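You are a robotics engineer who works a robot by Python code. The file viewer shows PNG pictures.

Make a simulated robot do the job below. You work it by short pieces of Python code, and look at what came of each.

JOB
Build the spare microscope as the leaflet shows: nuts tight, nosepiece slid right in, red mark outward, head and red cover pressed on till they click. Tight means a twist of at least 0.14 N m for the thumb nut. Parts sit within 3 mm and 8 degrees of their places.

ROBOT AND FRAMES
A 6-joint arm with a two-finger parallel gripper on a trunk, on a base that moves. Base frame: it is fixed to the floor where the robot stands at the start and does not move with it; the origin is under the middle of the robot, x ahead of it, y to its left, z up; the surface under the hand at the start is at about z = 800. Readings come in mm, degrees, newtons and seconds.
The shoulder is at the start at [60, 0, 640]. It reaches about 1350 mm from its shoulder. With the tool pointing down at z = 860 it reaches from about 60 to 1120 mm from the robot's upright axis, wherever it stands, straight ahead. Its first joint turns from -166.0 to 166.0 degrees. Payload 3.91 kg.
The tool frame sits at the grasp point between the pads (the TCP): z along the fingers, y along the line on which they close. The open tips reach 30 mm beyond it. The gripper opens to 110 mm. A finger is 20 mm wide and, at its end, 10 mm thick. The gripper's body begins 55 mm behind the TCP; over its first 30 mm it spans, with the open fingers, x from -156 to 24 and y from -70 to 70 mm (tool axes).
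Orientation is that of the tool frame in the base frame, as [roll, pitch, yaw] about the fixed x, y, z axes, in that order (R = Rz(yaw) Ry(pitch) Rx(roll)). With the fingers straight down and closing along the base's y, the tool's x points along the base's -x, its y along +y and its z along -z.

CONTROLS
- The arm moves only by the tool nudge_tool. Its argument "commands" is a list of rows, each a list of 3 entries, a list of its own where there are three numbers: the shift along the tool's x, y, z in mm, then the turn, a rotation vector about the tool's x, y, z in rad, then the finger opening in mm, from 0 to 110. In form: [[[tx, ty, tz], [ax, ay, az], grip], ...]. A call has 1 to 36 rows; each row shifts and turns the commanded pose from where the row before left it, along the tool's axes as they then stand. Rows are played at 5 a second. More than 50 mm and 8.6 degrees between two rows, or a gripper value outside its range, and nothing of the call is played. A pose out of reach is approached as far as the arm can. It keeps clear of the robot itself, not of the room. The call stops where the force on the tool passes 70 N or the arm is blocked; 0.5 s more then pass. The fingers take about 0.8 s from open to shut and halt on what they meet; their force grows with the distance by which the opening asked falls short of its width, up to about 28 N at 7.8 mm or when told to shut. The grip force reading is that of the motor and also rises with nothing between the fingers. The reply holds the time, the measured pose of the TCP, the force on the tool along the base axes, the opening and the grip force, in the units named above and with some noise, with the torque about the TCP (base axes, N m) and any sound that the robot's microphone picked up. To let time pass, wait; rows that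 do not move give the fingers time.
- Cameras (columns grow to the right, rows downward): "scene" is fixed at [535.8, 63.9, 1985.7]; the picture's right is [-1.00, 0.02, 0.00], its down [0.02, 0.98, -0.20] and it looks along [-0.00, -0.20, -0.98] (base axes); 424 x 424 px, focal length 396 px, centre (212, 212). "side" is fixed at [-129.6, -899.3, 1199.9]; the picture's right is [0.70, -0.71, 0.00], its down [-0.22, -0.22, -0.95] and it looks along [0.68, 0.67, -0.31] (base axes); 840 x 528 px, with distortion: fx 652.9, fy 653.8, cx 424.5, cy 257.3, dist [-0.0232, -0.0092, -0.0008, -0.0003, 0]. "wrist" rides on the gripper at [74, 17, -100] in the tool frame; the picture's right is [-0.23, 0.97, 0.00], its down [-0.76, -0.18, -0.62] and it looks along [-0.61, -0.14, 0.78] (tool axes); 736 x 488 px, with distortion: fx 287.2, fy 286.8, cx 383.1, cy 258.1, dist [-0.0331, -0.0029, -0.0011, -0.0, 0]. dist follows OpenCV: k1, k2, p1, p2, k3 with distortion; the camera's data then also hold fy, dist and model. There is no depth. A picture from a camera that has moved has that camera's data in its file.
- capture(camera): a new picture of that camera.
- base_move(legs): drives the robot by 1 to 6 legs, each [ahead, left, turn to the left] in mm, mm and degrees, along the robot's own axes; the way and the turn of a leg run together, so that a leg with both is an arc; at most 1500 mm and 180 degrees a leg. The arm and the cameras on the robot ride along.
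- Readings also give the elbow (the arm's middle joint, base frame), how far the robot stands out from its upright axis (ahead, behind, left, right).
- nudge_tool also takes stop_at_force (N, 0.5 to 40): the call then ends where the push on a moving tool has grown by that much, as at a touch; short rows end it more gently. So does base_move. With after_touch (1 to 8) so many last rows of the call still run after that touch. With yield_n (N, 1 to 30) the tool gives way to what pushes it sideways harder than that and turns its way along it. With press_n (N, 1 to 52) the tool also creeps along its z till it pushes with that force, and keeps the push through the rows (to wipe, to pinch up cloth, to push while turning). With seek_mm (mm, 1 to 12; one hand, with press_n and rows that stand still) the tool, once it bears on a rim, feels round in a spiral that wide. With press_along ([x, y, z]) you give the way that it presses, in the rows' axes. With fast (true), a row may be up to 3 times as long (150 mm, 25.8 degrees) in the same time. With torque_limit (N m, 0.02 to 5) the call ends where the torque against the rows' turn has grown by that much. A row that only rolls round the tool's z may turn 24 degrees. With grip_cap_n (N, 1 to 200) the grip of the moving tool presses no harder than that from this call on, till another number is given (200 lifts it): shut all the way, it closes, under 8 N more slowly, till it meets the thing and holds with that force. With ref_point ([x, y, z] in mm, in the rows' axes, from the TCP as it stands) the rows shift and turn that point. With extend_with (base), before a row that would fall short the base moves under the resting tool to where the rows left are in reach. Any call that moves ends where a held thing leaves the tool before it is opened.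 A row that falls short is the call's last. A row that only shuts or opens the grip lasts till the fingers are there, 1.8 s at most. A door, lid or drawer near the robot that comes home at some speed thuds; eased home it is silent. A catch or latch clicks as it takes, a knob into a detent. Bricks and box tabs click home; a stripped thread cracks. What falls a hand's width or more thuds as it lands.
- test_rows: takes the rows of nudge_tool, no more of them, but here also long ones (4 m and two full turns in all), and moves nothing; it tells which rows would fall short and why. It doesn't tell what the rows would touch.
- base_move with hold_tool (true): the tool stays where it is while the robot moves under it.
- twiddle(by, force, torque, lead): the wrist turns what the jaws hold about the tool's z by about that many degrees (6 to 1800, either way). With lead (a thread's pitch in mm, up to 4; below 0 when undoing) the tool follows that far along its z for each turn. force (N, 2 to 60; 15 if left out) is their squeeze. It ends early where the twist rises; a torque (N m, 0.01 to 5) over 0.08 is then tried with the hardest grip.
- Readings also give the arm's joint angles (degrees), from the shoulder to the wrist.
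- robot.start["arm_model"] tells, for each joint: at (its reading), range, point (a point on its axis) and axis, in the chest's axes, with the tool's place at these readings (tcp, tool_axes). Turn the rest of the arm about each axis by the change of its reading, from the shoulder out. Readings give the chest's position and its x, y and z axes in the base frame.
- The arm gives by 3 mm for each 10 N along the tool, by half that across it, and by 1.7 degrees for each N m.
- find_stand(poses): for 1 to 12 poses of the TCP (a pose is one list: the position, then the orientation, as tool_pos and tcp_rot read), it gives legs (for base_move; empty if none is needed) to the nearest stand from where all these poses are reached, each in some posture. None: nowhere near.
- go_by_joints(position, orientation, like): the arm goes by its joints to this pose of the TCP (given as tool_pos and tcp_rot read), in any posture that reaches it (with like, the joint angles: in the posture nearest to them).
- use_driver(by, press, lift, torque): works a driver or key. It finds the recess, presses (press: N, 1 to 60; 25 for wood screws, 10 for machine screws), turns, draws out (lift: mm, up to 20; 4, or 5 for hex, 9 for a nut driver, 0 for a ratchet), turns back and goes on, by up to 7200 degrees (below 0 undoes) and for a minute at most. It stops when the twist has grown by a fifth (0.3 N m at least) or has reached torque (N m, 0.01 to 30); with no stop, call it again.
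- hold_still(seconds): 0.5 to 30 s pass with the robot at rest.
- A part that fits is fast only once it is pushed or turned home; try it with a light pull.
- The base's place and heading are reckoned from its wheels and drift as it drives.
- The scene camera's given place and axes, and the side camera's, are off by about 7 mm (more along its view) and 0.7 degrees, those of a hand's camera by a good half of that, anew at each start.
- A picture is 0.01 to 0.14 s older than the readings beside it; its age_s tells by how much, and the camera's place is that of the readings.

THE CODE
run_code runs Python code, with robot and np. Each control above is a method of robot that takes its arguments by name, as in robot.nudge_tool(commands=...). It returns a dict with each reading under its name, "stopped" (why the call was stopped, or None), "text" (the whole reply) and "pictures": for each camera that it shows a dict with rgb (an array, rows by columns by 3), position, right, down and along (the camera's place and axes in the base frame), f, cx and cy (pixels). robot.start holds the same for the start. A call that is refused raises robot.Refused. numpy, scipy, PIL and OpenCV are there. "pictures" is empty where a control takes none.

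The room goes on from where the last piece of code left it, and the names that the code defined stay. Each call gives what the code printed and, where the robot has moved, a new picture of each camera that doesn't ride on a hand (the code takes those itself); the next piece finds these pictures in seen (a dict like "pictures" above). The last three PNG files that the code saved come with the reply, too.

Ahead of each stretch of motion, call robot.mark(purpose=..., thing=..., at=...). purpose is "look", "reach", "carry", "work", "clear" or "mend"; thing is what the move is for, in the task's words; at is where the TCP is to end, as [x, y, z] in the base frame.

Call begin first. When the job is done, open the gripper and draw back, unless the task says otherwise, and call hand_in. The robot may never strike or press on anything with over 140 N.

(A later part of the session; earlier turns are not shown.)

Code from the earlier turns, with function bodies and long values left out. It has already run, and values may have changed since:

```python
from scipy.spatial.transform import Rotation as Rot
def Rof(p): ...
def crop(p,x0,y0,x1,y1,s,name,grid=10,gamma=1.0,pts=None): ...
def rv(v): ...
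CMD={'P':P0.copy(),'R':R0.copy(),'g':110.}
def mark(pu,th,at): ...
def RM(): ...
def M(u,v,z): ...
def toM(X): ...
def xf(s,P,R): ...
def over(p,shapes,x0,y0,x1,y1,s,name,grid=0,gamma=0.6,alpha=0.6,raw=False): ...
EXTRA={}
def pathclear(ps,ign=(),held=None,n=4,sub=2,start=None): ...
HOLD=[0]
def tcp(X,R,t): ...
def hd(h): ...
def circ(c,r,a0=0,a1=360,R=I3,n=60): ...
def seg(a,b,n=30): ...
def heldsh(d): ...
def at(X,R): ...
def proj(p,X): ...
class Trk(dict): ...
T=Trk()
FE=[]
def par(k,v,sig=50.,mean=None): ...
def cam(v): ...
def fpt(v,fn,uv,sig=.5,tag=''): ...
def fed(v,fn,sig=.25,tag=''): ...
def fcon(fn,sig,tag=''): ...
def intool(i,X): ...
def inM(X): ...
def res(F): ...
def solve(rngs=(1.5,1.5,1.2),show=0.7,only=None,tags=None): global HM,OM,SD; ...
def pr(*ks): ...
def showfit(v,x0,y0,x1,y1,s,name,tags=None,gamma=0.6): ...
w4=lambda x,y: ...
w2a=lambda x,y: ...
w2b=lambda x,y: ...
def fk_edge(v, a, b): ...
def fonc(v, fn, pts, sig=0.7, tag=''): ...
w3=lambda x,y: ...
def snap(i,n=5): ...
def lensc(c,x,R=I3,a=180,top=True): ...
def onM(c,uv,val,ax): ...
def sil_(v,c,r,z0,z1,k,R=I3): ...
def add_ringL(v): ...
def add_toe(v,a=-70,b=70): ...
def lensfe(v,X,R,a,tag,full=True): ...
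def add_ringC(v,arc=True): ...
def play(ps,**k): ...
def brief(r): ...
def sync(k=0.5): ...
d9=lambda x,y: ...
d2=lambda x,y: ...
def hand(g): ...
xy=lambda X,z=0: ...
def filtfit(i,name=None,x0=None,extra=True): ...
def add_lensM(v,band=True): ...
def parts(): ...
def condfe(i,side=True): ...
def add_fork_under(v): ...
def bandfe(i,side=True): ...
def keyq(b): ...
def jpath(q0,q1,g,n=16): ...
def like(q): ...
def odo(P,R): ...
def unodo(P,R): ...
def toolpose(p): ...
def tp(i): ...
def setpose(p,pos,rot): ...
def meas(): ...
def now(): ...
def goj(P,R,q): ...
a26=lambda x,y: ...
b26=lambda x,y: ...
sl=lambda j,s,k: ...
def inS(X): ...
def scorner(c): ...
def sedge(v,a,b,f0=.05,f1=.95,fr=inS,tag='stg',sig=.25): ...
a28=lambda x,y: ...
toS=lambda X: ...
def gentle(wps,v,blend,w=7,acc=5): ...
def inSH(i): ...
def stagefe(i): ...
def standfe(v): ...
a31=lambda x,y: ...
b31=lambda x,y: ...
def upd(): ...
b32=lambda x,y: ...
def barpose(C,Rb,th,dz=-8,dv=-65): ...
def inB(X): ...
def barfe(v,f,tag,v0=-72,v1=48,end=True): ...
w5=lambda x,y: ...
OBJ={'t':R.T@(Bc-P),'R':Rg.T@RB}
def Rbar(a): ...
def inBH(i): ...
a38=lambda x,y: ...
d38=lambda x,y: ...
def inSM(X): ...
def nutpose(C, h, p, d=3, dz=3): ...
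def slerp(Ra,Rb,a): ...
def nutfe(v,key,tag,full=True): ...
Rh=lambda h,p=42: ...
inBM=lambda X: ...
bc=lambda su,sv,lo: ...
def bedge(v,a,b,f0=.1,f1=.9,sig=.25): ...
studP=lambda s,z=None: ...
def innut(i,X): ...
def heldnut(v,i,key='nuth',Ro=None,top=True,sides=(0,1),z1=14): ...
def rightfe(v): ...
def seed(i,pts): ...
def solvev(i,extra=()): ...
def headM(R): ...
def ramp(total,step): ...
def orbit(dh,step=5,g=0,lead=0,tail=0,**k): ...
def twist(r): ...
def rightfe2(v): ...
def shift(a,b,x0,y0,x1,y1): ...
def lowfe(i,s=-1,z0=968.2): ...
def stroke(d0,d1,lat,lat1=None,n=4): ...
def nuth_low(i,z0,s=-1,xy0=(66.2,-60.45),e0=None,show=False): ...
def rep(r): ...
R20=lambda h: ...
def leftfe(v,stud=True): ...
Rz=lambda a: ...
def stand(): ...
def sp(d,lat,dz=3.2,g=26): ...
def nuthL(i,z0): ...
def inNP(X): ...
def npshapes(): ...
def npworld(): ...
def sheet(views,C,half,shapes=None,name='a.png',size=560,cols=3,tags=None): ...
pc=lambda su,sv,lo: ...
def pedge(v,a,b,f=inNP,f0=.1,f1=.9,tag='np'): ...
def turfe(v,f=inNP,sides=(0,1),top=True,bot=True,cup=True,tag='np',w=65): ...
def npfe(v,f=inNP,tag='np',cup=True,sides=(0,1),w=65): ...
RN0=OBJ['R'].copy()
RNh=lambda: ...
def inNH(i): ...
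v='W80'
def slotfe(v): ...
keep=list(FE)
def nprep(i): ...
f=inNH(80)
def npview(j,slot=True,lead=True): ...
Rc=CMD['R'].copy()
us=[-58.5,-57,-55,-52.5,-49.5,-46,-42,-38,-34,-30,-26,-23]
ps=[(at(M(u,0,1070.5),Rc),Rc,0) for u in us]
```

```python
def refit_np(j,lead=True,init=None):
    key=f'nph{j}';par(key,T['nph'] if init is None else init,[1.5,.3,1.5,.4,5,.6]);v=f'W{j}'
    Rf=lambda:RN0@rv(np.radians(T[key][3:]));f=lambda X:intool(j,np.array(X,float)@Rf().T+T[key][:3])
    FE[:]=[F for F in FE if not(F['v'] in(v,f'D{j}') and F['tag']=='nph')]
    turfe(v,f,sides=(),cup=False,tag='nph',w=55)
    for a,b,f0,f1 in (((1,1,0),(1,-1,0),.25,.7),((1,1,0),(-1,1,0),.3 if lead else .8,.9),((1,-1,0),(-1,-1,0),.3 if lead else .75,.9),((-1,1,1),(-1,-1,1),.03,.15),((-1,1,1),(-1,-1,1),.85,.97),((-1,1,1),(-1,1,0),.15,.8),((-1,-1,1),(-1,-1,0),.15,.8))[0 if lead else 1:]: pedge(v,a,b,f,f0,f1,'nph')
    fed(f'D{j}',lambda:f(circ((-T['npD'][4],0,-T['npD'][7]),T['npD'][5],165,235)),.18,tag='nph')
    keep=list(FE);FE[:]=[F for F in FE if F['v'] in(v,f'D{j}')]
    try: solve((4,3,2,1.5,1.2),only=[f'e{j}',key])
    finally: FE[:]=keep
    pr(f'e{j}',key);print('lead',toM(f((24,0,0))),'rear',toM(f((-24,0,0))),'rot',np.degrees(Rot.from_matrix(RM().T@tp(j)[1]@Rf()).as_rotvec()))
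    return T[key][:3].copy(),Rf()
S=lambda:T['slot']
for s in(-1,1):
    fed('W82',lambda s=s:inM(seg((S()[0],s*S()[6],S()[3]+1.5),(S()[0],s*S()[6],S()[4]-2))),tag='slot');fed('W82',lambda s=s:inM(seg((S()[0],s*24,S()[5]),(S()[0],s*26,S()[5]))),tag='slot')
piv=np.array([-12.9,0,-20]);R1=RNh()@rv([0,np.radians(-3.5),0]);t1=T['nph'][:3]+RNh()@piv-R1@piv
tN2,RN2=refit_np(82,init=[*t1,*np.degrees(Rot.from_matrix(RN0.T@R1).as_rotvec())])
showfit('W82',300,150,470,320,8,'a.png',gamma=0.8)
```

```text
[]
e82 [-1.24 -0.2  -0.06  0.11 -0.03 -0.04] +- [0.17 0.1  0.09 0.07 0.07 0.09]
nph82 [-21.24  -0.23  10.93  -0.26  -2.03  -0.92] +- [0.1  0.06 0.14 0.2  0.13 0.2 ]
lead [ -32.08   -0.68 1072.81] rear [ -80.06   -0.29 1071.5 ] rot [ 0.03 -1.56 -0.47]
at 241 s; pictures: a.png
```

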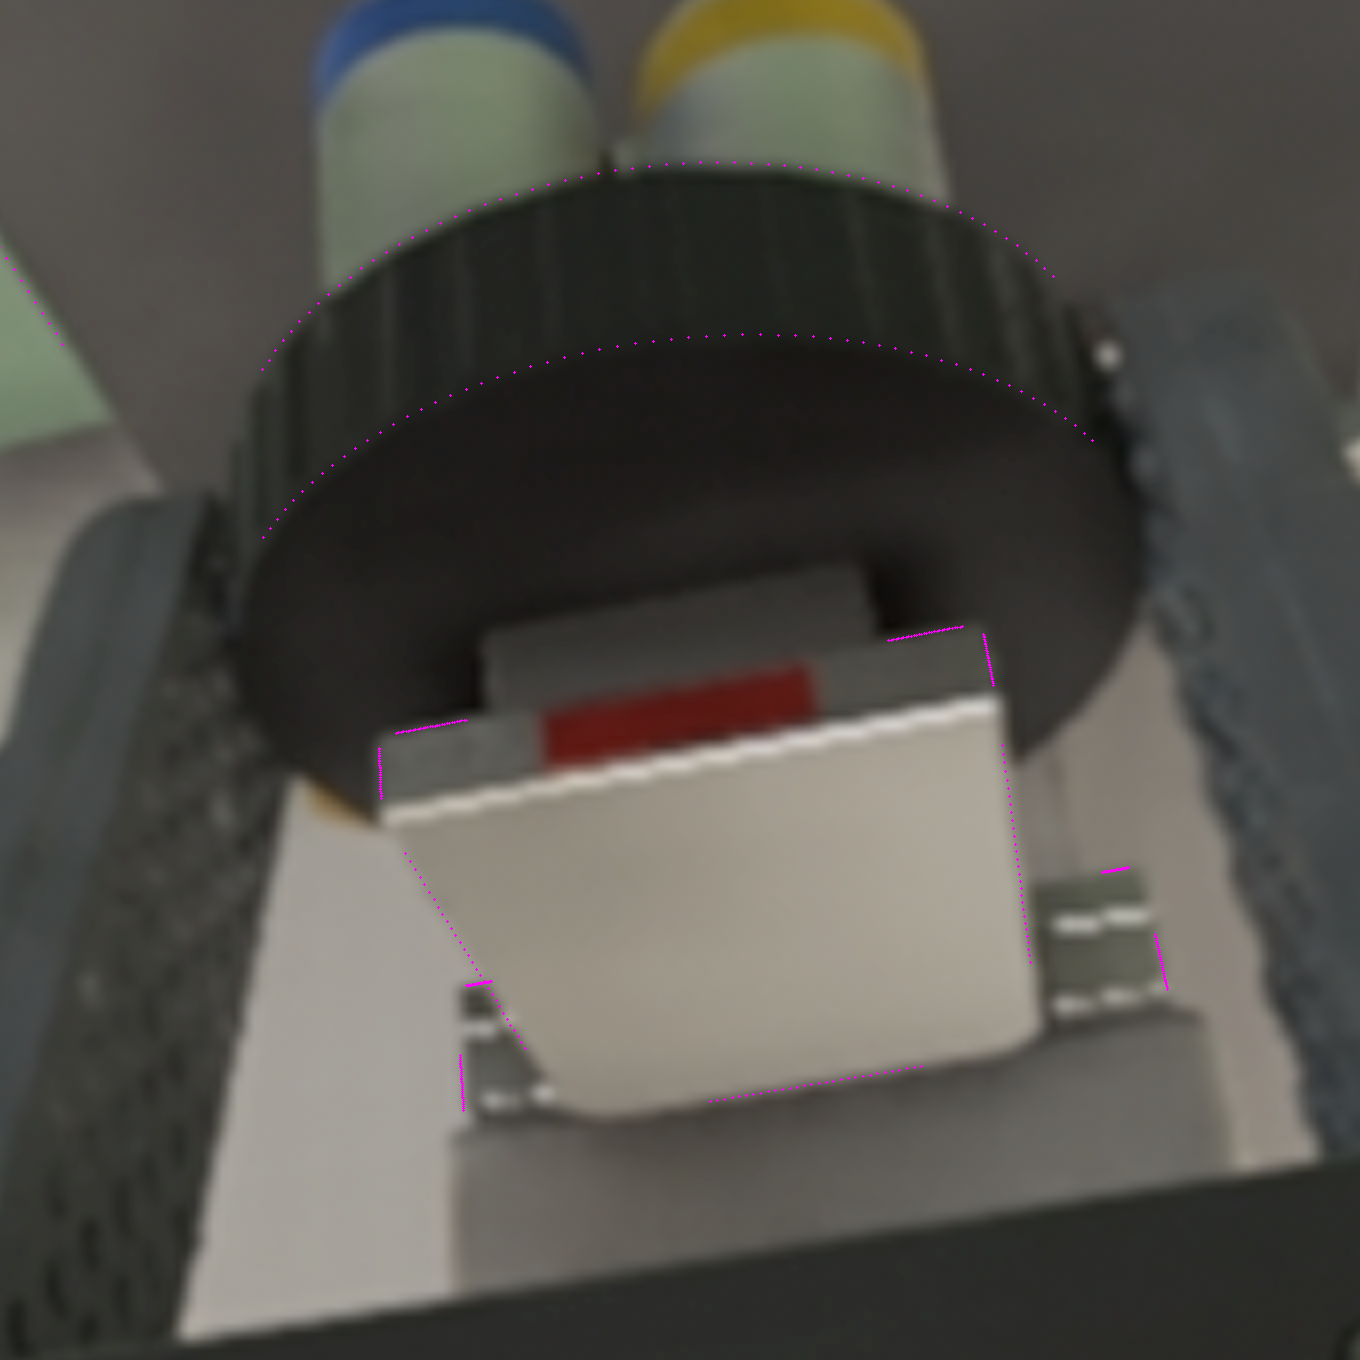

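```python
CMD['P'],CMD['R']=tp(82);OBJ['t'],OBJ['R']=tN2,RN2;T['nph'][:]=T['nph82']
Rc=RM()@RN2.T
mark('mend','nosepiece',at(M(-57,0,1069.9),Rc))
r=play([(at(M(-57.3,-0.2,1070.8),Rc),Rc,0),(at(M(-57,0,1069.9),Rc),Rc,0)])
def npview2(j,lead=True):
    tp(j);T[f'e{j}'][:]=T[f'e{j-1}'];v=f'W{j}';S=lambda:T['slot']
    sedge(v,(0,-1,1),(0,1,1),.03,.3,inSM,'stM');sedge(v,(0,-1,1),(0,1,1),.75,.97,inSM,'stM');sedge(v,(0,-1,0),(1,-1,0),.03,.4,inSM,'stM');sedge(v,(0,1,0),(1,1,0),.03,.45,inSM,'stM');add_toe(v)
    for s in(-1,1):
        fed(v,lambda s=s:inM(seg((S()[0],s*S()[6],S()[3]+1.5),(S()[0],s*S()[6],S()[4]-2))),tag='slot');fed(v,lambda s=s:inM(seg((S()[0],s*24,S()[5]),(S()[0],s*26,S()[5]))),tag='slot')
    return refit_np(j,lead)
snap(83);tN3,RN3=npview2(83)
showfit('W83',300,150,470,320,8,'a.png',gamma=0.8)
```

```text
t 241.6 pos [652.6, -379.0, 1070.8] rot [179.5, 22.4, 164.5] F [0.2, 0.3, -2.5] M [0.0, 0.06, -0.01] open 57.5 gf 21.8
    err [-0.21 -1.01 -0.89] [ 0.07 -0.46 -0.42]
[]
e83 [-0.58  0.32  0.68  0.07  0.05  0.02] +- [0.17 0.1  0.09 0.07 0.07 0.09]
nph83 [-21.2   -0.13   9.88  -0.15  -4.03  -0.79] +- [0.1  0.06 0.14 0.2  0.14 0.2 ]
lead [ -34.     -1.05 1072.17] rear [ -81.96   -0.76 1070.15] rot [ 0.41 -2.41 -0.33]
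at 242 s; pictures: scene, side, a.png
```

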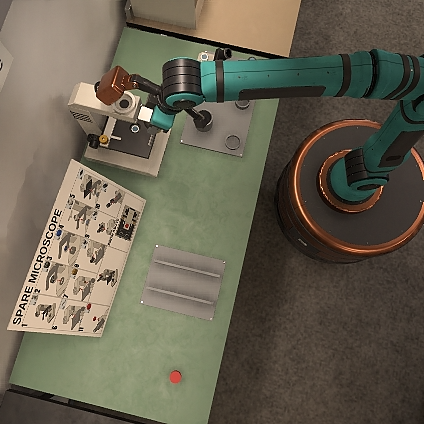

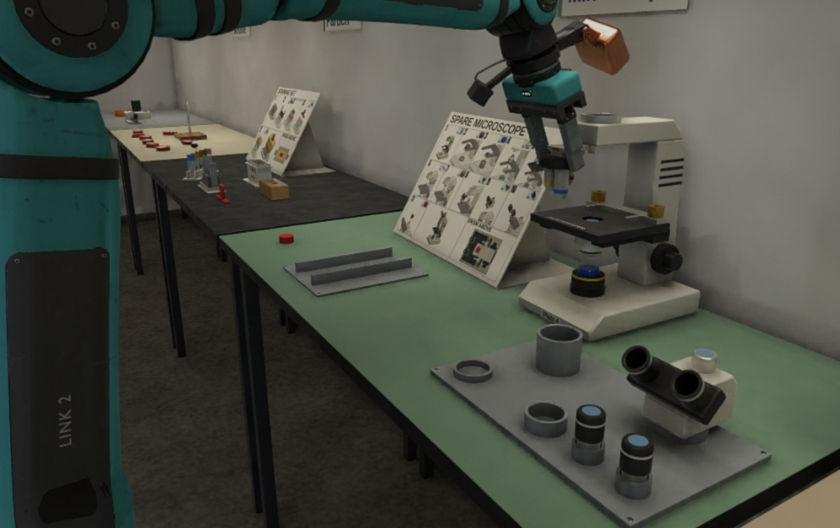

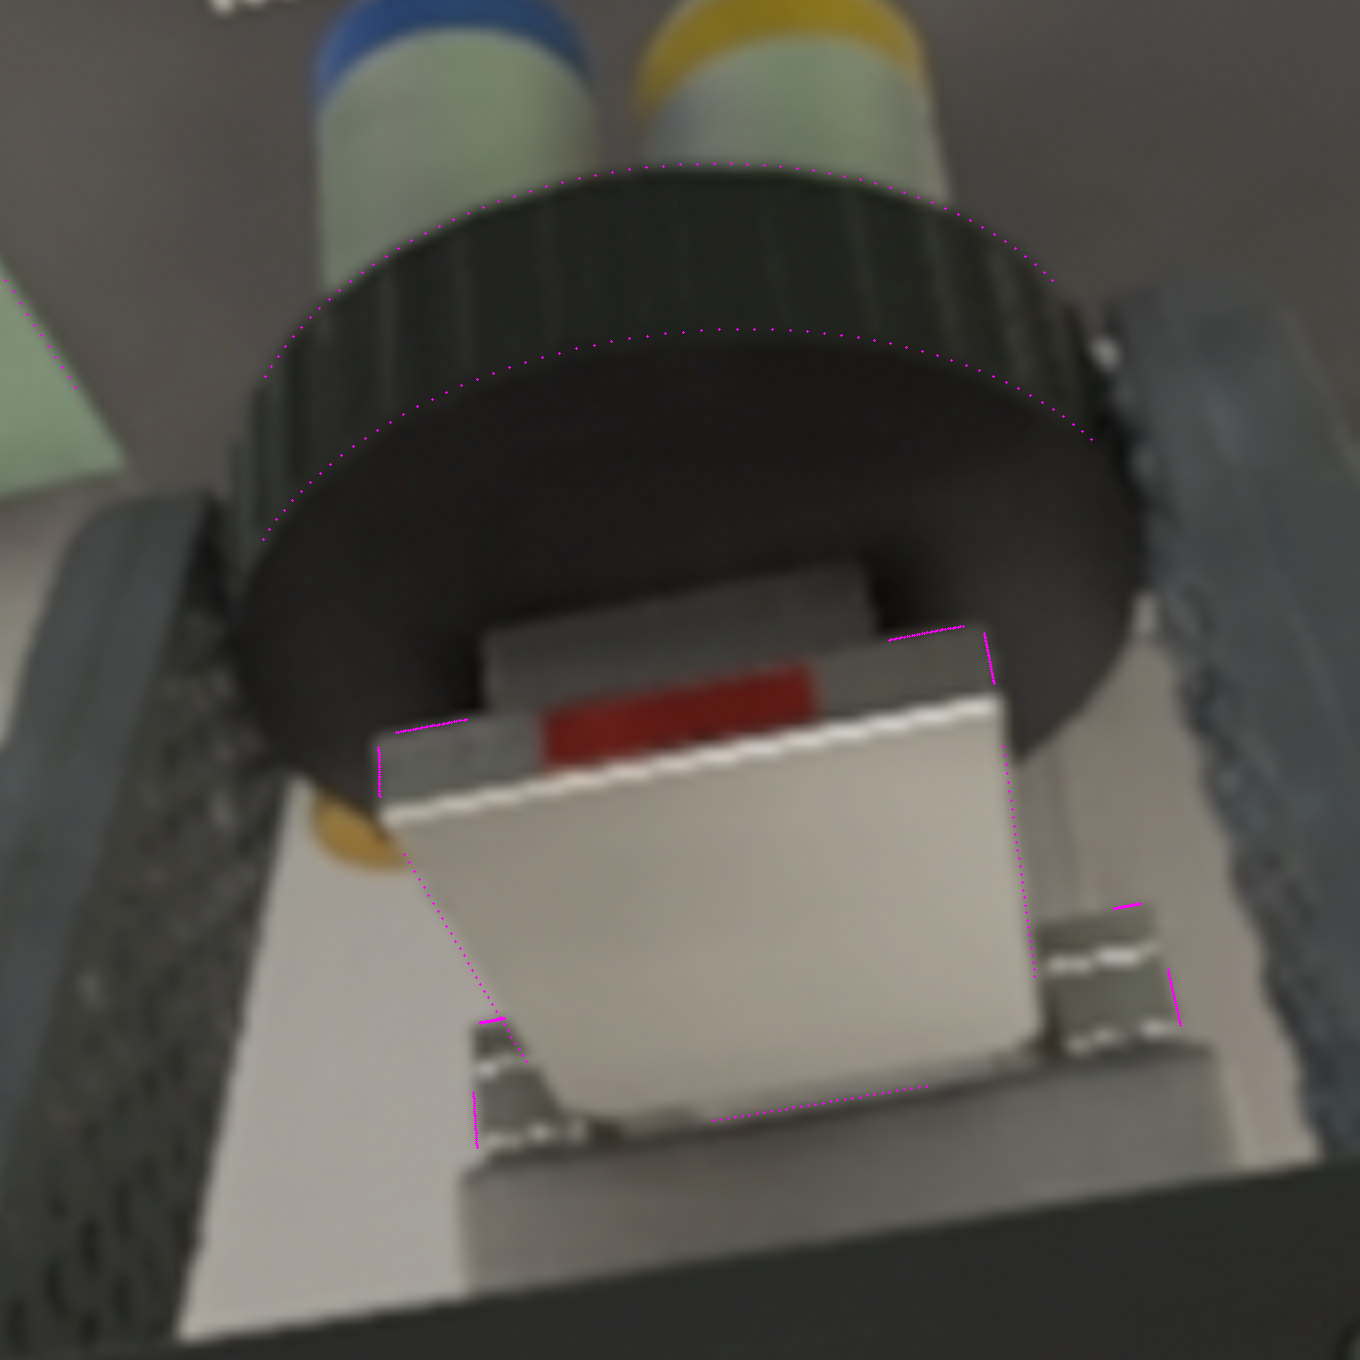

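```python
T['nph83'][:]=T['nph82'];FE[:]=[F for F in FE if not(F['v']=='W83' and F['tag']=='nph')]
solvev(83);nprep(83)
print(shift(W82,W83,350,225,425,260))
```

```text
[]
e83 [-0.55  0.31  0.63  0.08  0.04  0.01] +- [0.17 0.1  0.09 0.07 0.07 0.09]
lead [ -33.52   -1.18 1070.32] rear [ -81.52   -0.8  1069.98] rot [ 0.3  -0.41 -0.46]
(array([-0.05, -0.01], dtype=float32), 0.999)
at 242 s; pictures: none, as the robot has not moved
```

```python
CMD['P'],CMD['R']=tp(83);Rc=RM()@RN2.T
uv_=[(-57.4,0.1),(-56.6,0.2),(-55.2,0.2),(-53.2,0.1),(-50.5,0),(-47,0),(-43,0),(-39,0),(-35,0),(-31,0),(-27,0),(-23.5,0)]
ps=[(at(M(u,v_,1070.1),Rc),Rc,0) for u,v_ in uv_]
print(pathclear(ps,n=3))
mark('work','nosepiece',ps[-1][0])
r=play(ps,stop_at_force=5)
snap(84);npview(84,False)
showfit('W84',270,100,490,320,6,'a.png',gamma=0.8);crop(D84,520,100,660,220,10,'b.png',0,0.7)
```

```text
[(2.9, 'tip-', 'railR', 11), (3.3, 'tip+', 'railL', 11), (4.1, 'tip-', 'arm', 11)]
t 244.6 pos [685.3, -387.8, 1070.8] rot [-179.8, 21.9, 165.2] F [0.0, 0.9, -1.2] M [0.0, 0.05, -0.01] open 57.5 gf 22.1
    err [ 0.26 -0.68 -1.09] [-0.42  0.19  0.02]
[]
e84 [-0.78  0.5   0.37  0.05 -0.07 -0.09] +- [0.17 0.18 0.13 0.11 0.11 0.09]
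lead [  -0.18   -0.09 1069.52] rear [ -48.18   -0.14 1069.55] rot [-0.37  0.03  0.06]
at 245 s; pictures: scene, side, a.png, b.png
```

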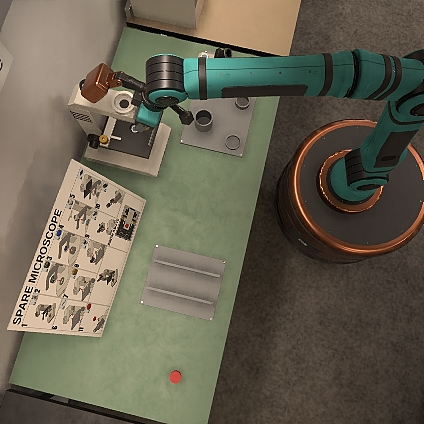

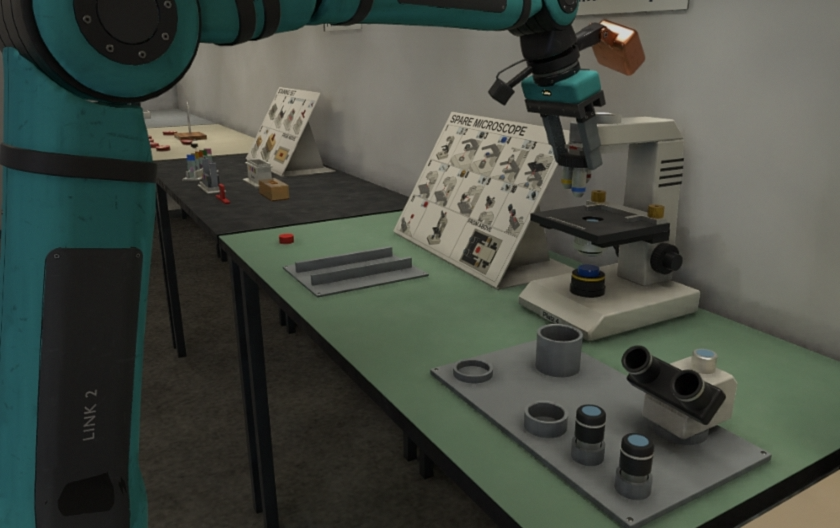

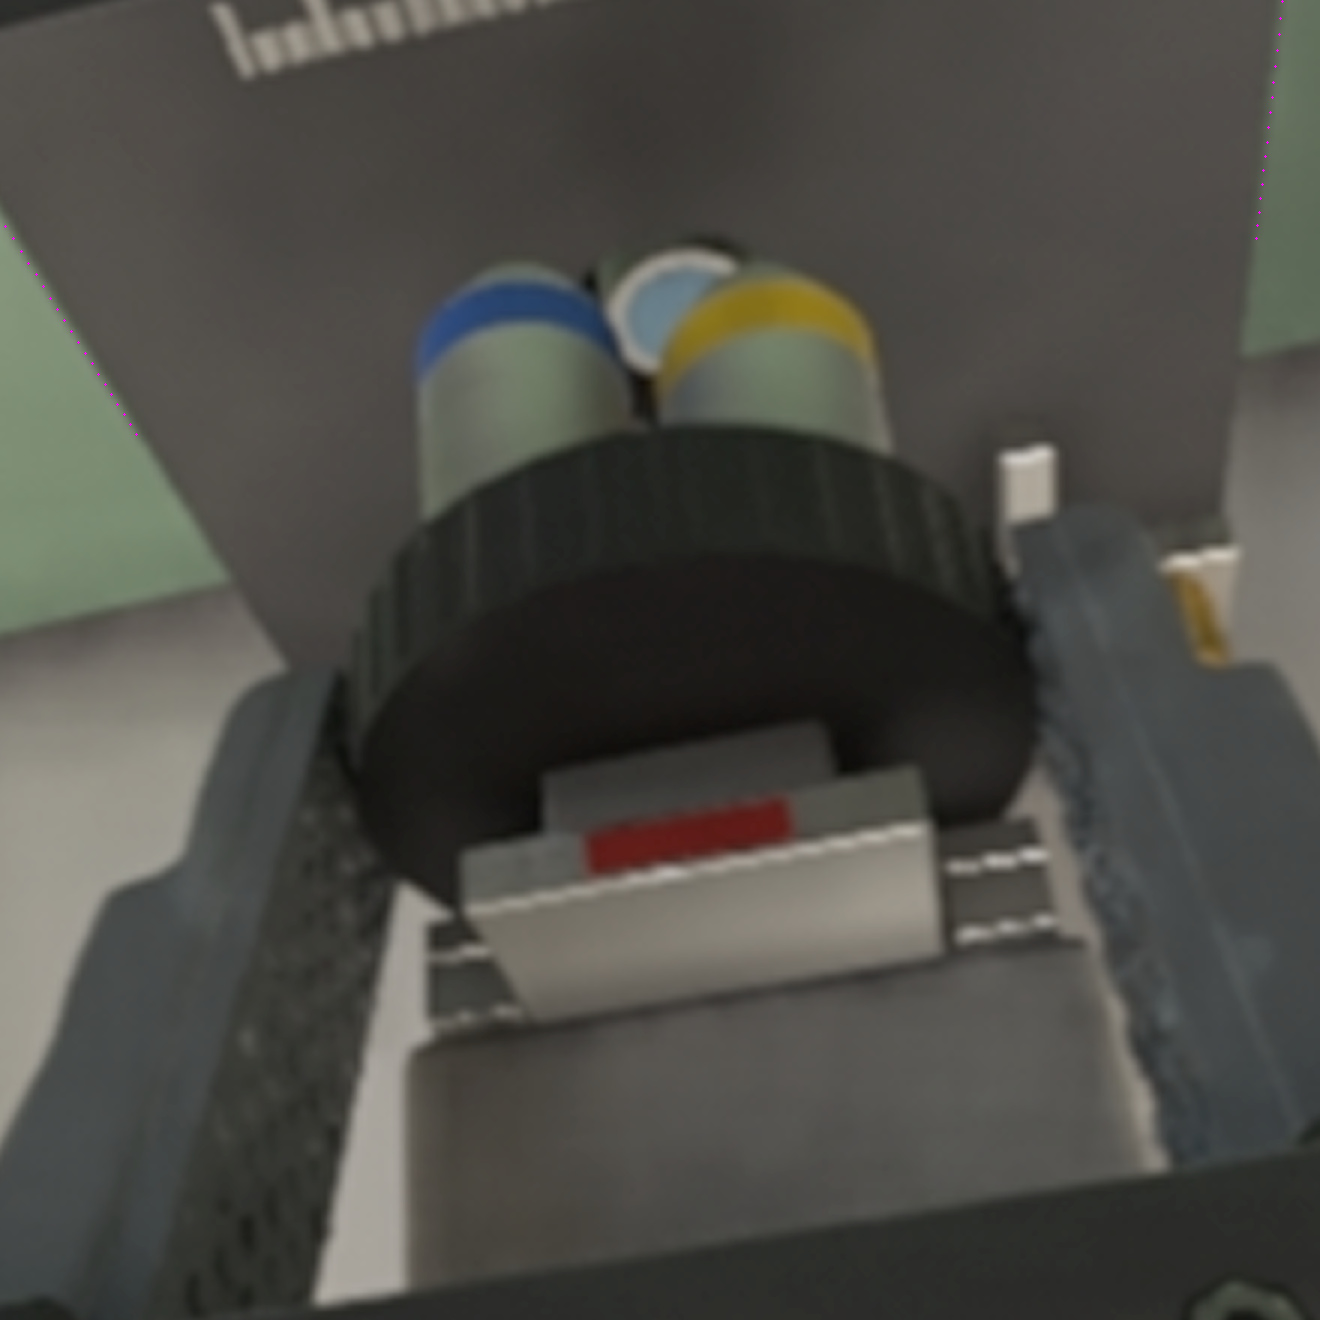

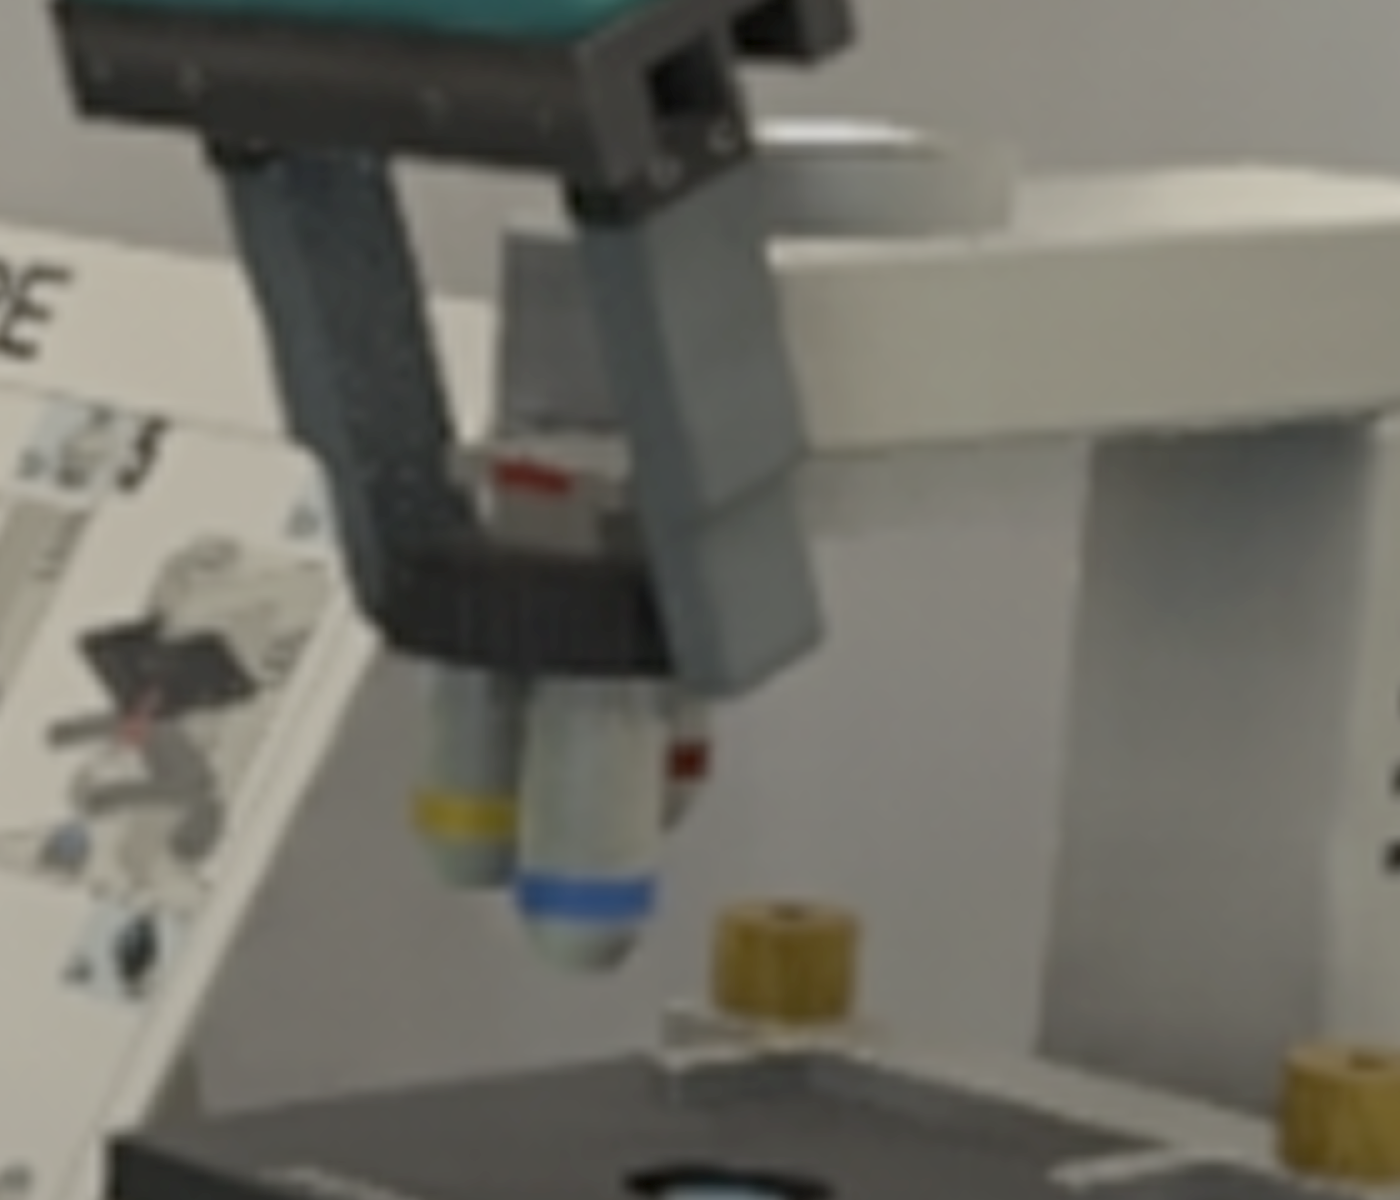

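```python
CMD['P'],CMD['R']=tp(84);Rc=CMD['R'].copy();HOLD[0]=0
fc=lambda u,z=1048.3:tcp(M(u,0,z),Rc,(-10,0,30))
print(toM(CMD['P']+Rc@[-10,0,30]))
r=play([(CMD['P'],Rc,68),(fc(-36),Rc,68),(fc(-50),Rc,68),(fc(-64),Rc,68),(fc(-72),Rc,60),(fc(-72),Rc,24)])
snap(85,3)
crop(W85,270,100,490,320,5,'a.png',0,0.8);crop(D85,520,100,660,220,8,'b.png',0,0.7)
```

```text
[ -27.48    0.02 1047.64]
t 247.4 pos [642.8, -374.2, 1070.7] rot [-179.7, 21.8, 165.3] F [0.2, -0.1, -0.3] M [0.0, 0.0, 0.02] open 24.4 gf 0.0
    err [ 1.29  0.74 -1.29] [-0.14  0.18  0.02]
at 247 s; pictures: scene, side, a.png, b.png
```

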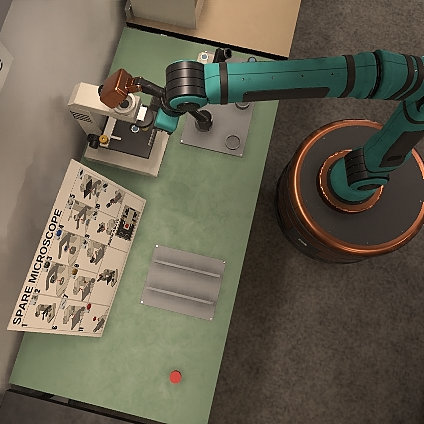

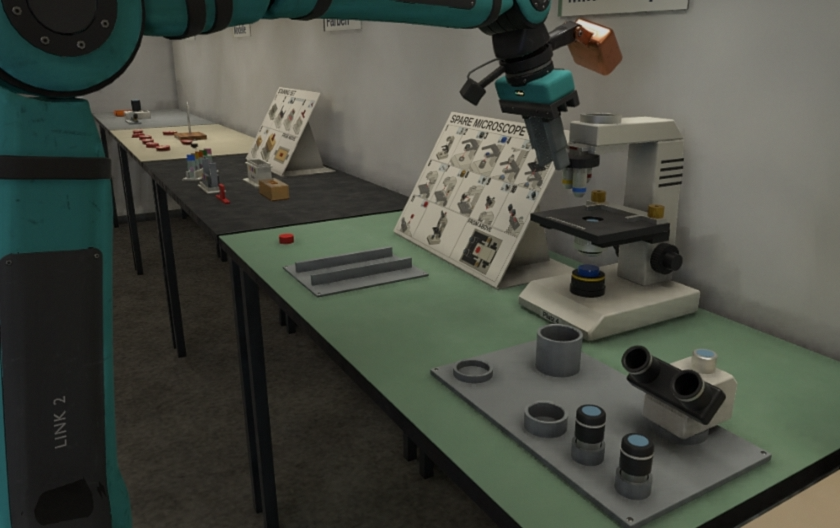

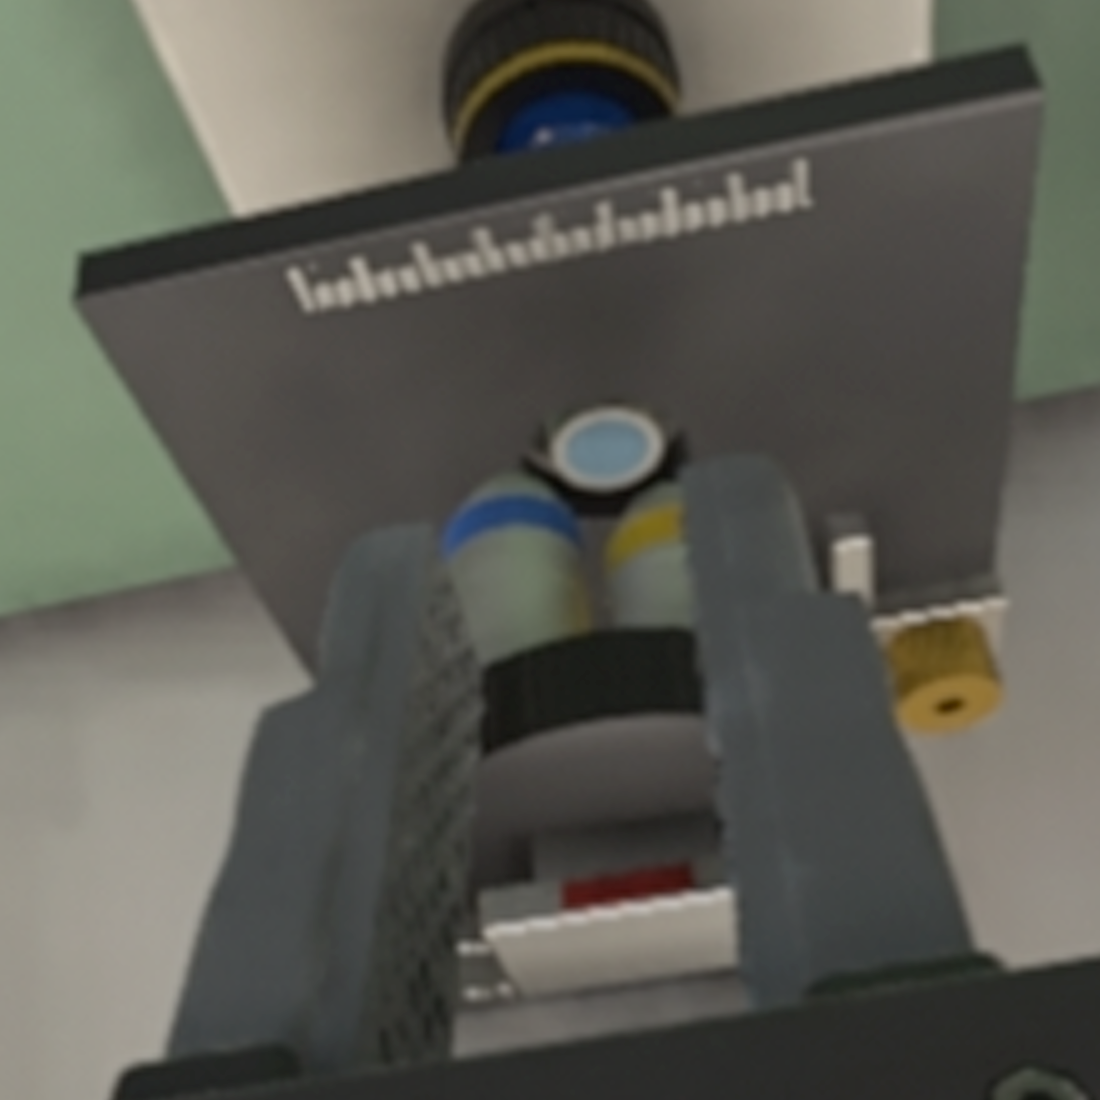

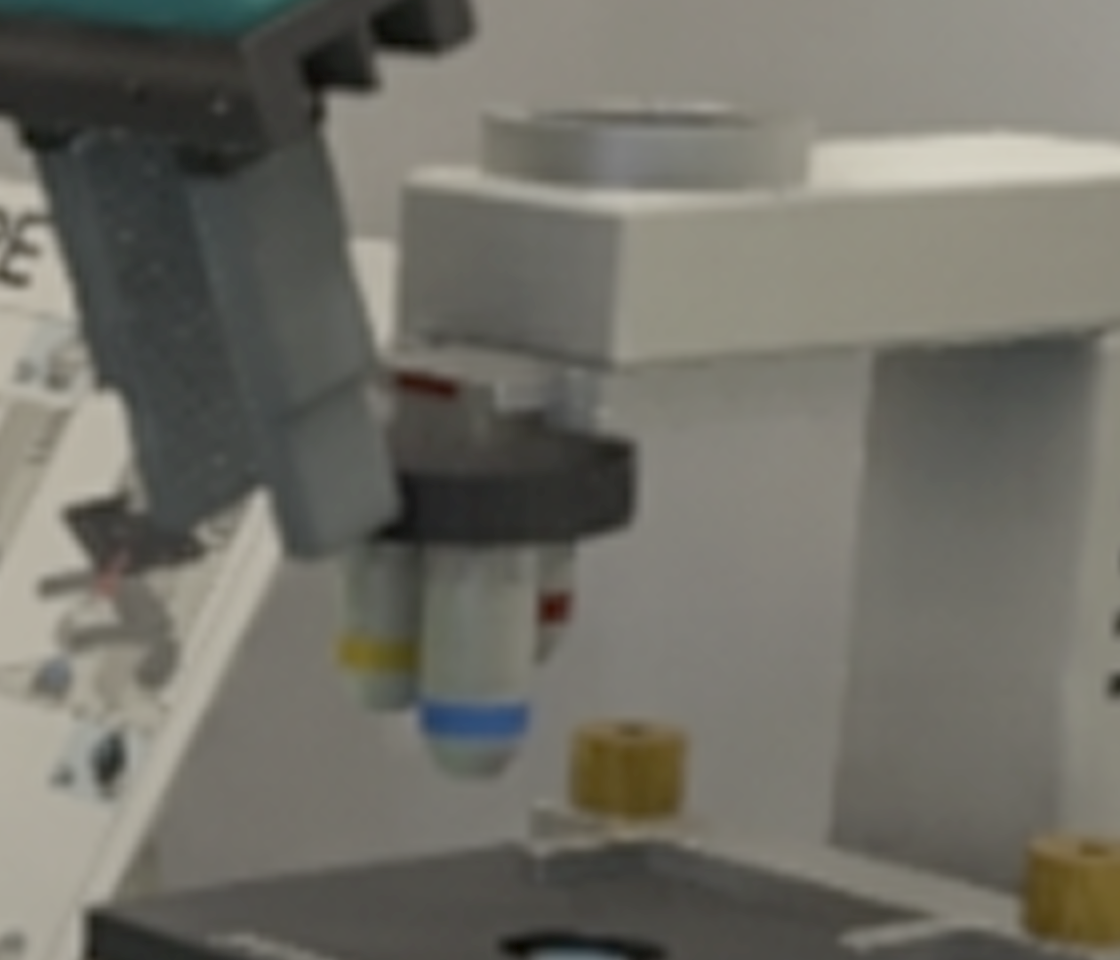

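```python
CMD['P']=CMD['P']+RM()@[0.3,1.0,-0.7]
us=[-67,-63,-59,-55,-51,-47.5,-44.5,-42,-40,-38,-36,-34.5,-33]
ps=[(fc(u,1048.3+(u+67)*0.05),Rc,24) for u in us]
print(pathclear(ps,n=3))
mark('work','nosepiece',fc(-39.5,1049.5))
r=play(ps,stop_at_force=8)
print(r['text'][-300:]);print(toM(meas()[0]+meas()[1]@[-10,0,30]))
snap(86,4)
crop(W86,270,100,490,320,5,'a.png',0,0.8)
over(cam('D86'),[xf(s,M(0,0,1069.2),RM()) for s in list(npshapes().values())[:3]],520,100,660,220,10,'b.png',0,0.7,0.4,True)
```

```text
[(5.3, 'tip-', 'railR', 12), (5.9, 'tip+', 'railL', 12), (9.2, 'tip-', 'arm', 12)]
t 250.3 pos [673.2, -384.4, 1073.6] rot [-179.7, 21.5, 165.3] F [-3.0, 1.2, -1.4] M [0.03, 0.09, 0.0] open 24.7 gf 1.3
    ["stopped in row 12: the force on the tool changed by as much as was asked; the commanded pose now lies on the row's line, as far along as the tool got"]
    err [-5.83  1.19 -0.09] [-0.06  0.47  0.02]
06.0, 305.0, 305.0, 305.0]
chest position: [-43.7, -374.2, 639.9]
chest axes: [[1.0, -0.0027, -0.0033], [0.0027, 1.0, -0.0001], [0.0033, 0.0001, 1.0]]
stopped in row 12: the force on the tool changed by as much as was asked; the commanded pose now lies on the row's line, as far along as the tool got
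[ -39.12   -0.54 1049.75]
at 250 s; pictures: scene, side, a.png, b.png
```

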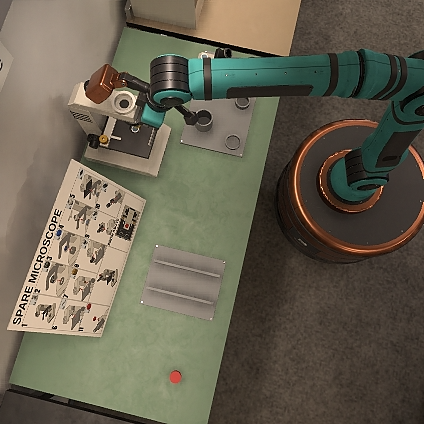

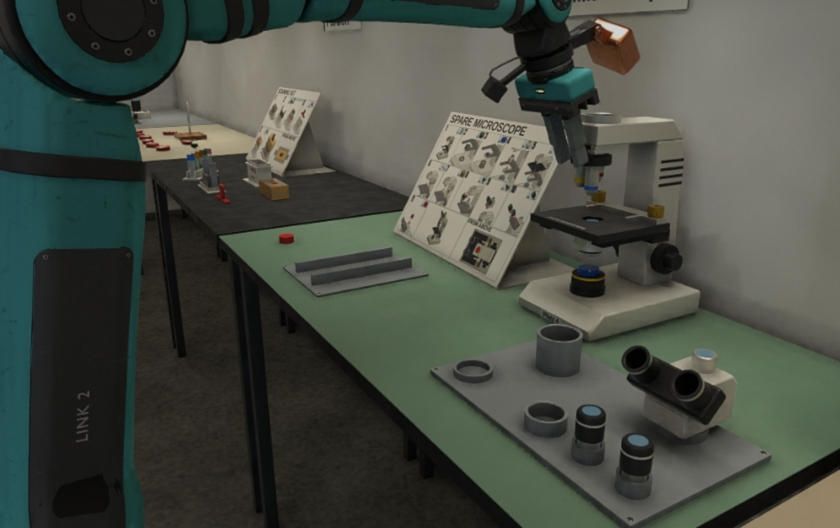

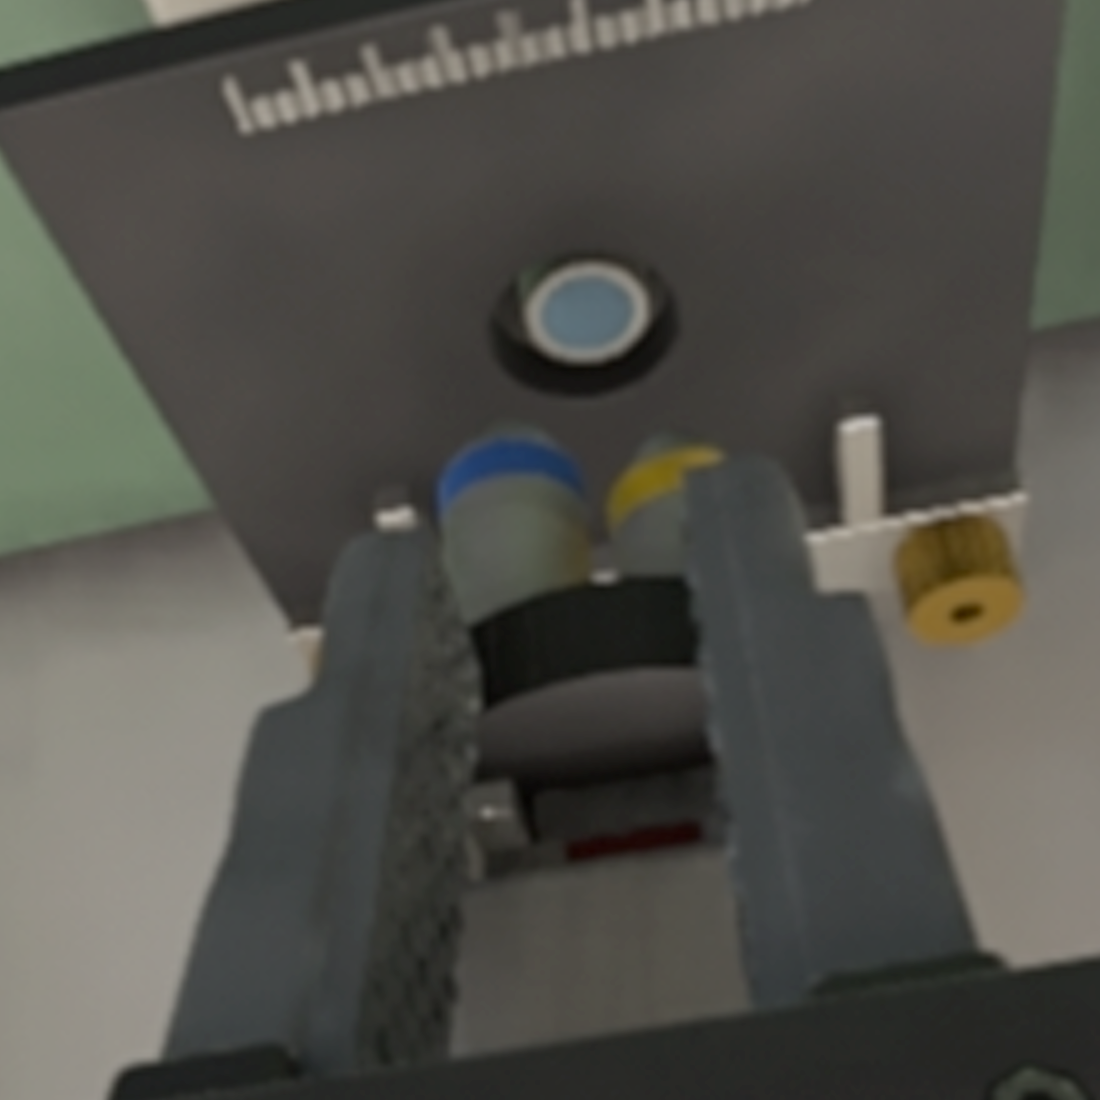

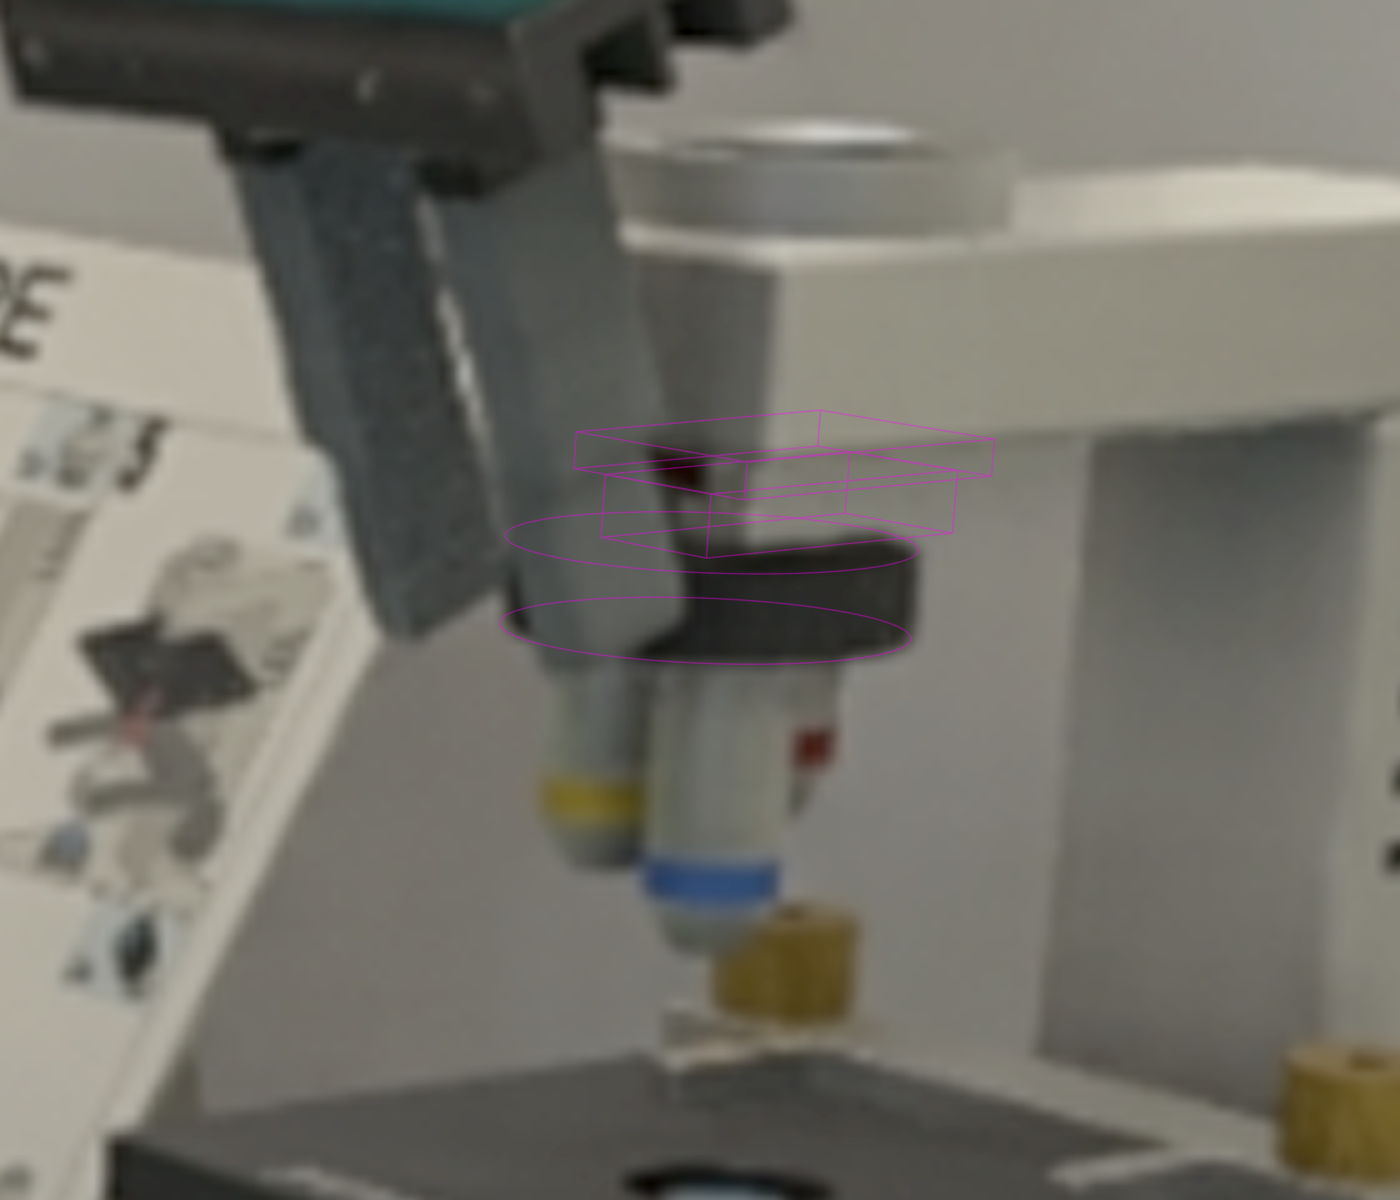

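```python
print('stand shift',shift(D42,D86,640,105,690,180))
for k,s in npshapes().items(): EXTRA['N'+k]=xf(s,M(0,0,1069.2),RM())
def views_of(C,maxd=330):
    out=[]
    for j in range(0,200):
        v=f'W{j}'
        if v not in globals() or not isinstance(globals()[v],dict) or 'pose' not in globals()[v]: continue
        c=cam(v);L=(C-c['position'])@Rof(c).T
        if L[2]<30: continue
        uv=proj(c,C)[0]
        if 20<uv[0]<716 and 10<uv[1]<(330-0.1*uv[0] if 140<uv[0]<660 else 470) and np.linalg.norm(L)<maxd and np.hypot(L[0],L[1])<1.5*L[2]: out.append((v,int(np.linalg.norm(L))))
    return out
HC=M(-140,-306,860);vs=views_of(HC,400);print(vs)
sheet([v for v,_ in vs][:16],HC,75,None,'a.png',440,4)
sheet(['D86','S86'],HC,75,None,'b.png',800,2)
```

```text
stand shift (array([0.13, 0.04], dtype=float32), 0.994)
[('W1', 265), ('W2', 217), ('W3', 196), ('W12', 239), ('W13', 244), ('W14', 243), ('W20', 323), ('W21', 310), ('W77', 281), ('W78', 257), ('W79', 260)]
at 250 s; pictures: a.png, b.png
```

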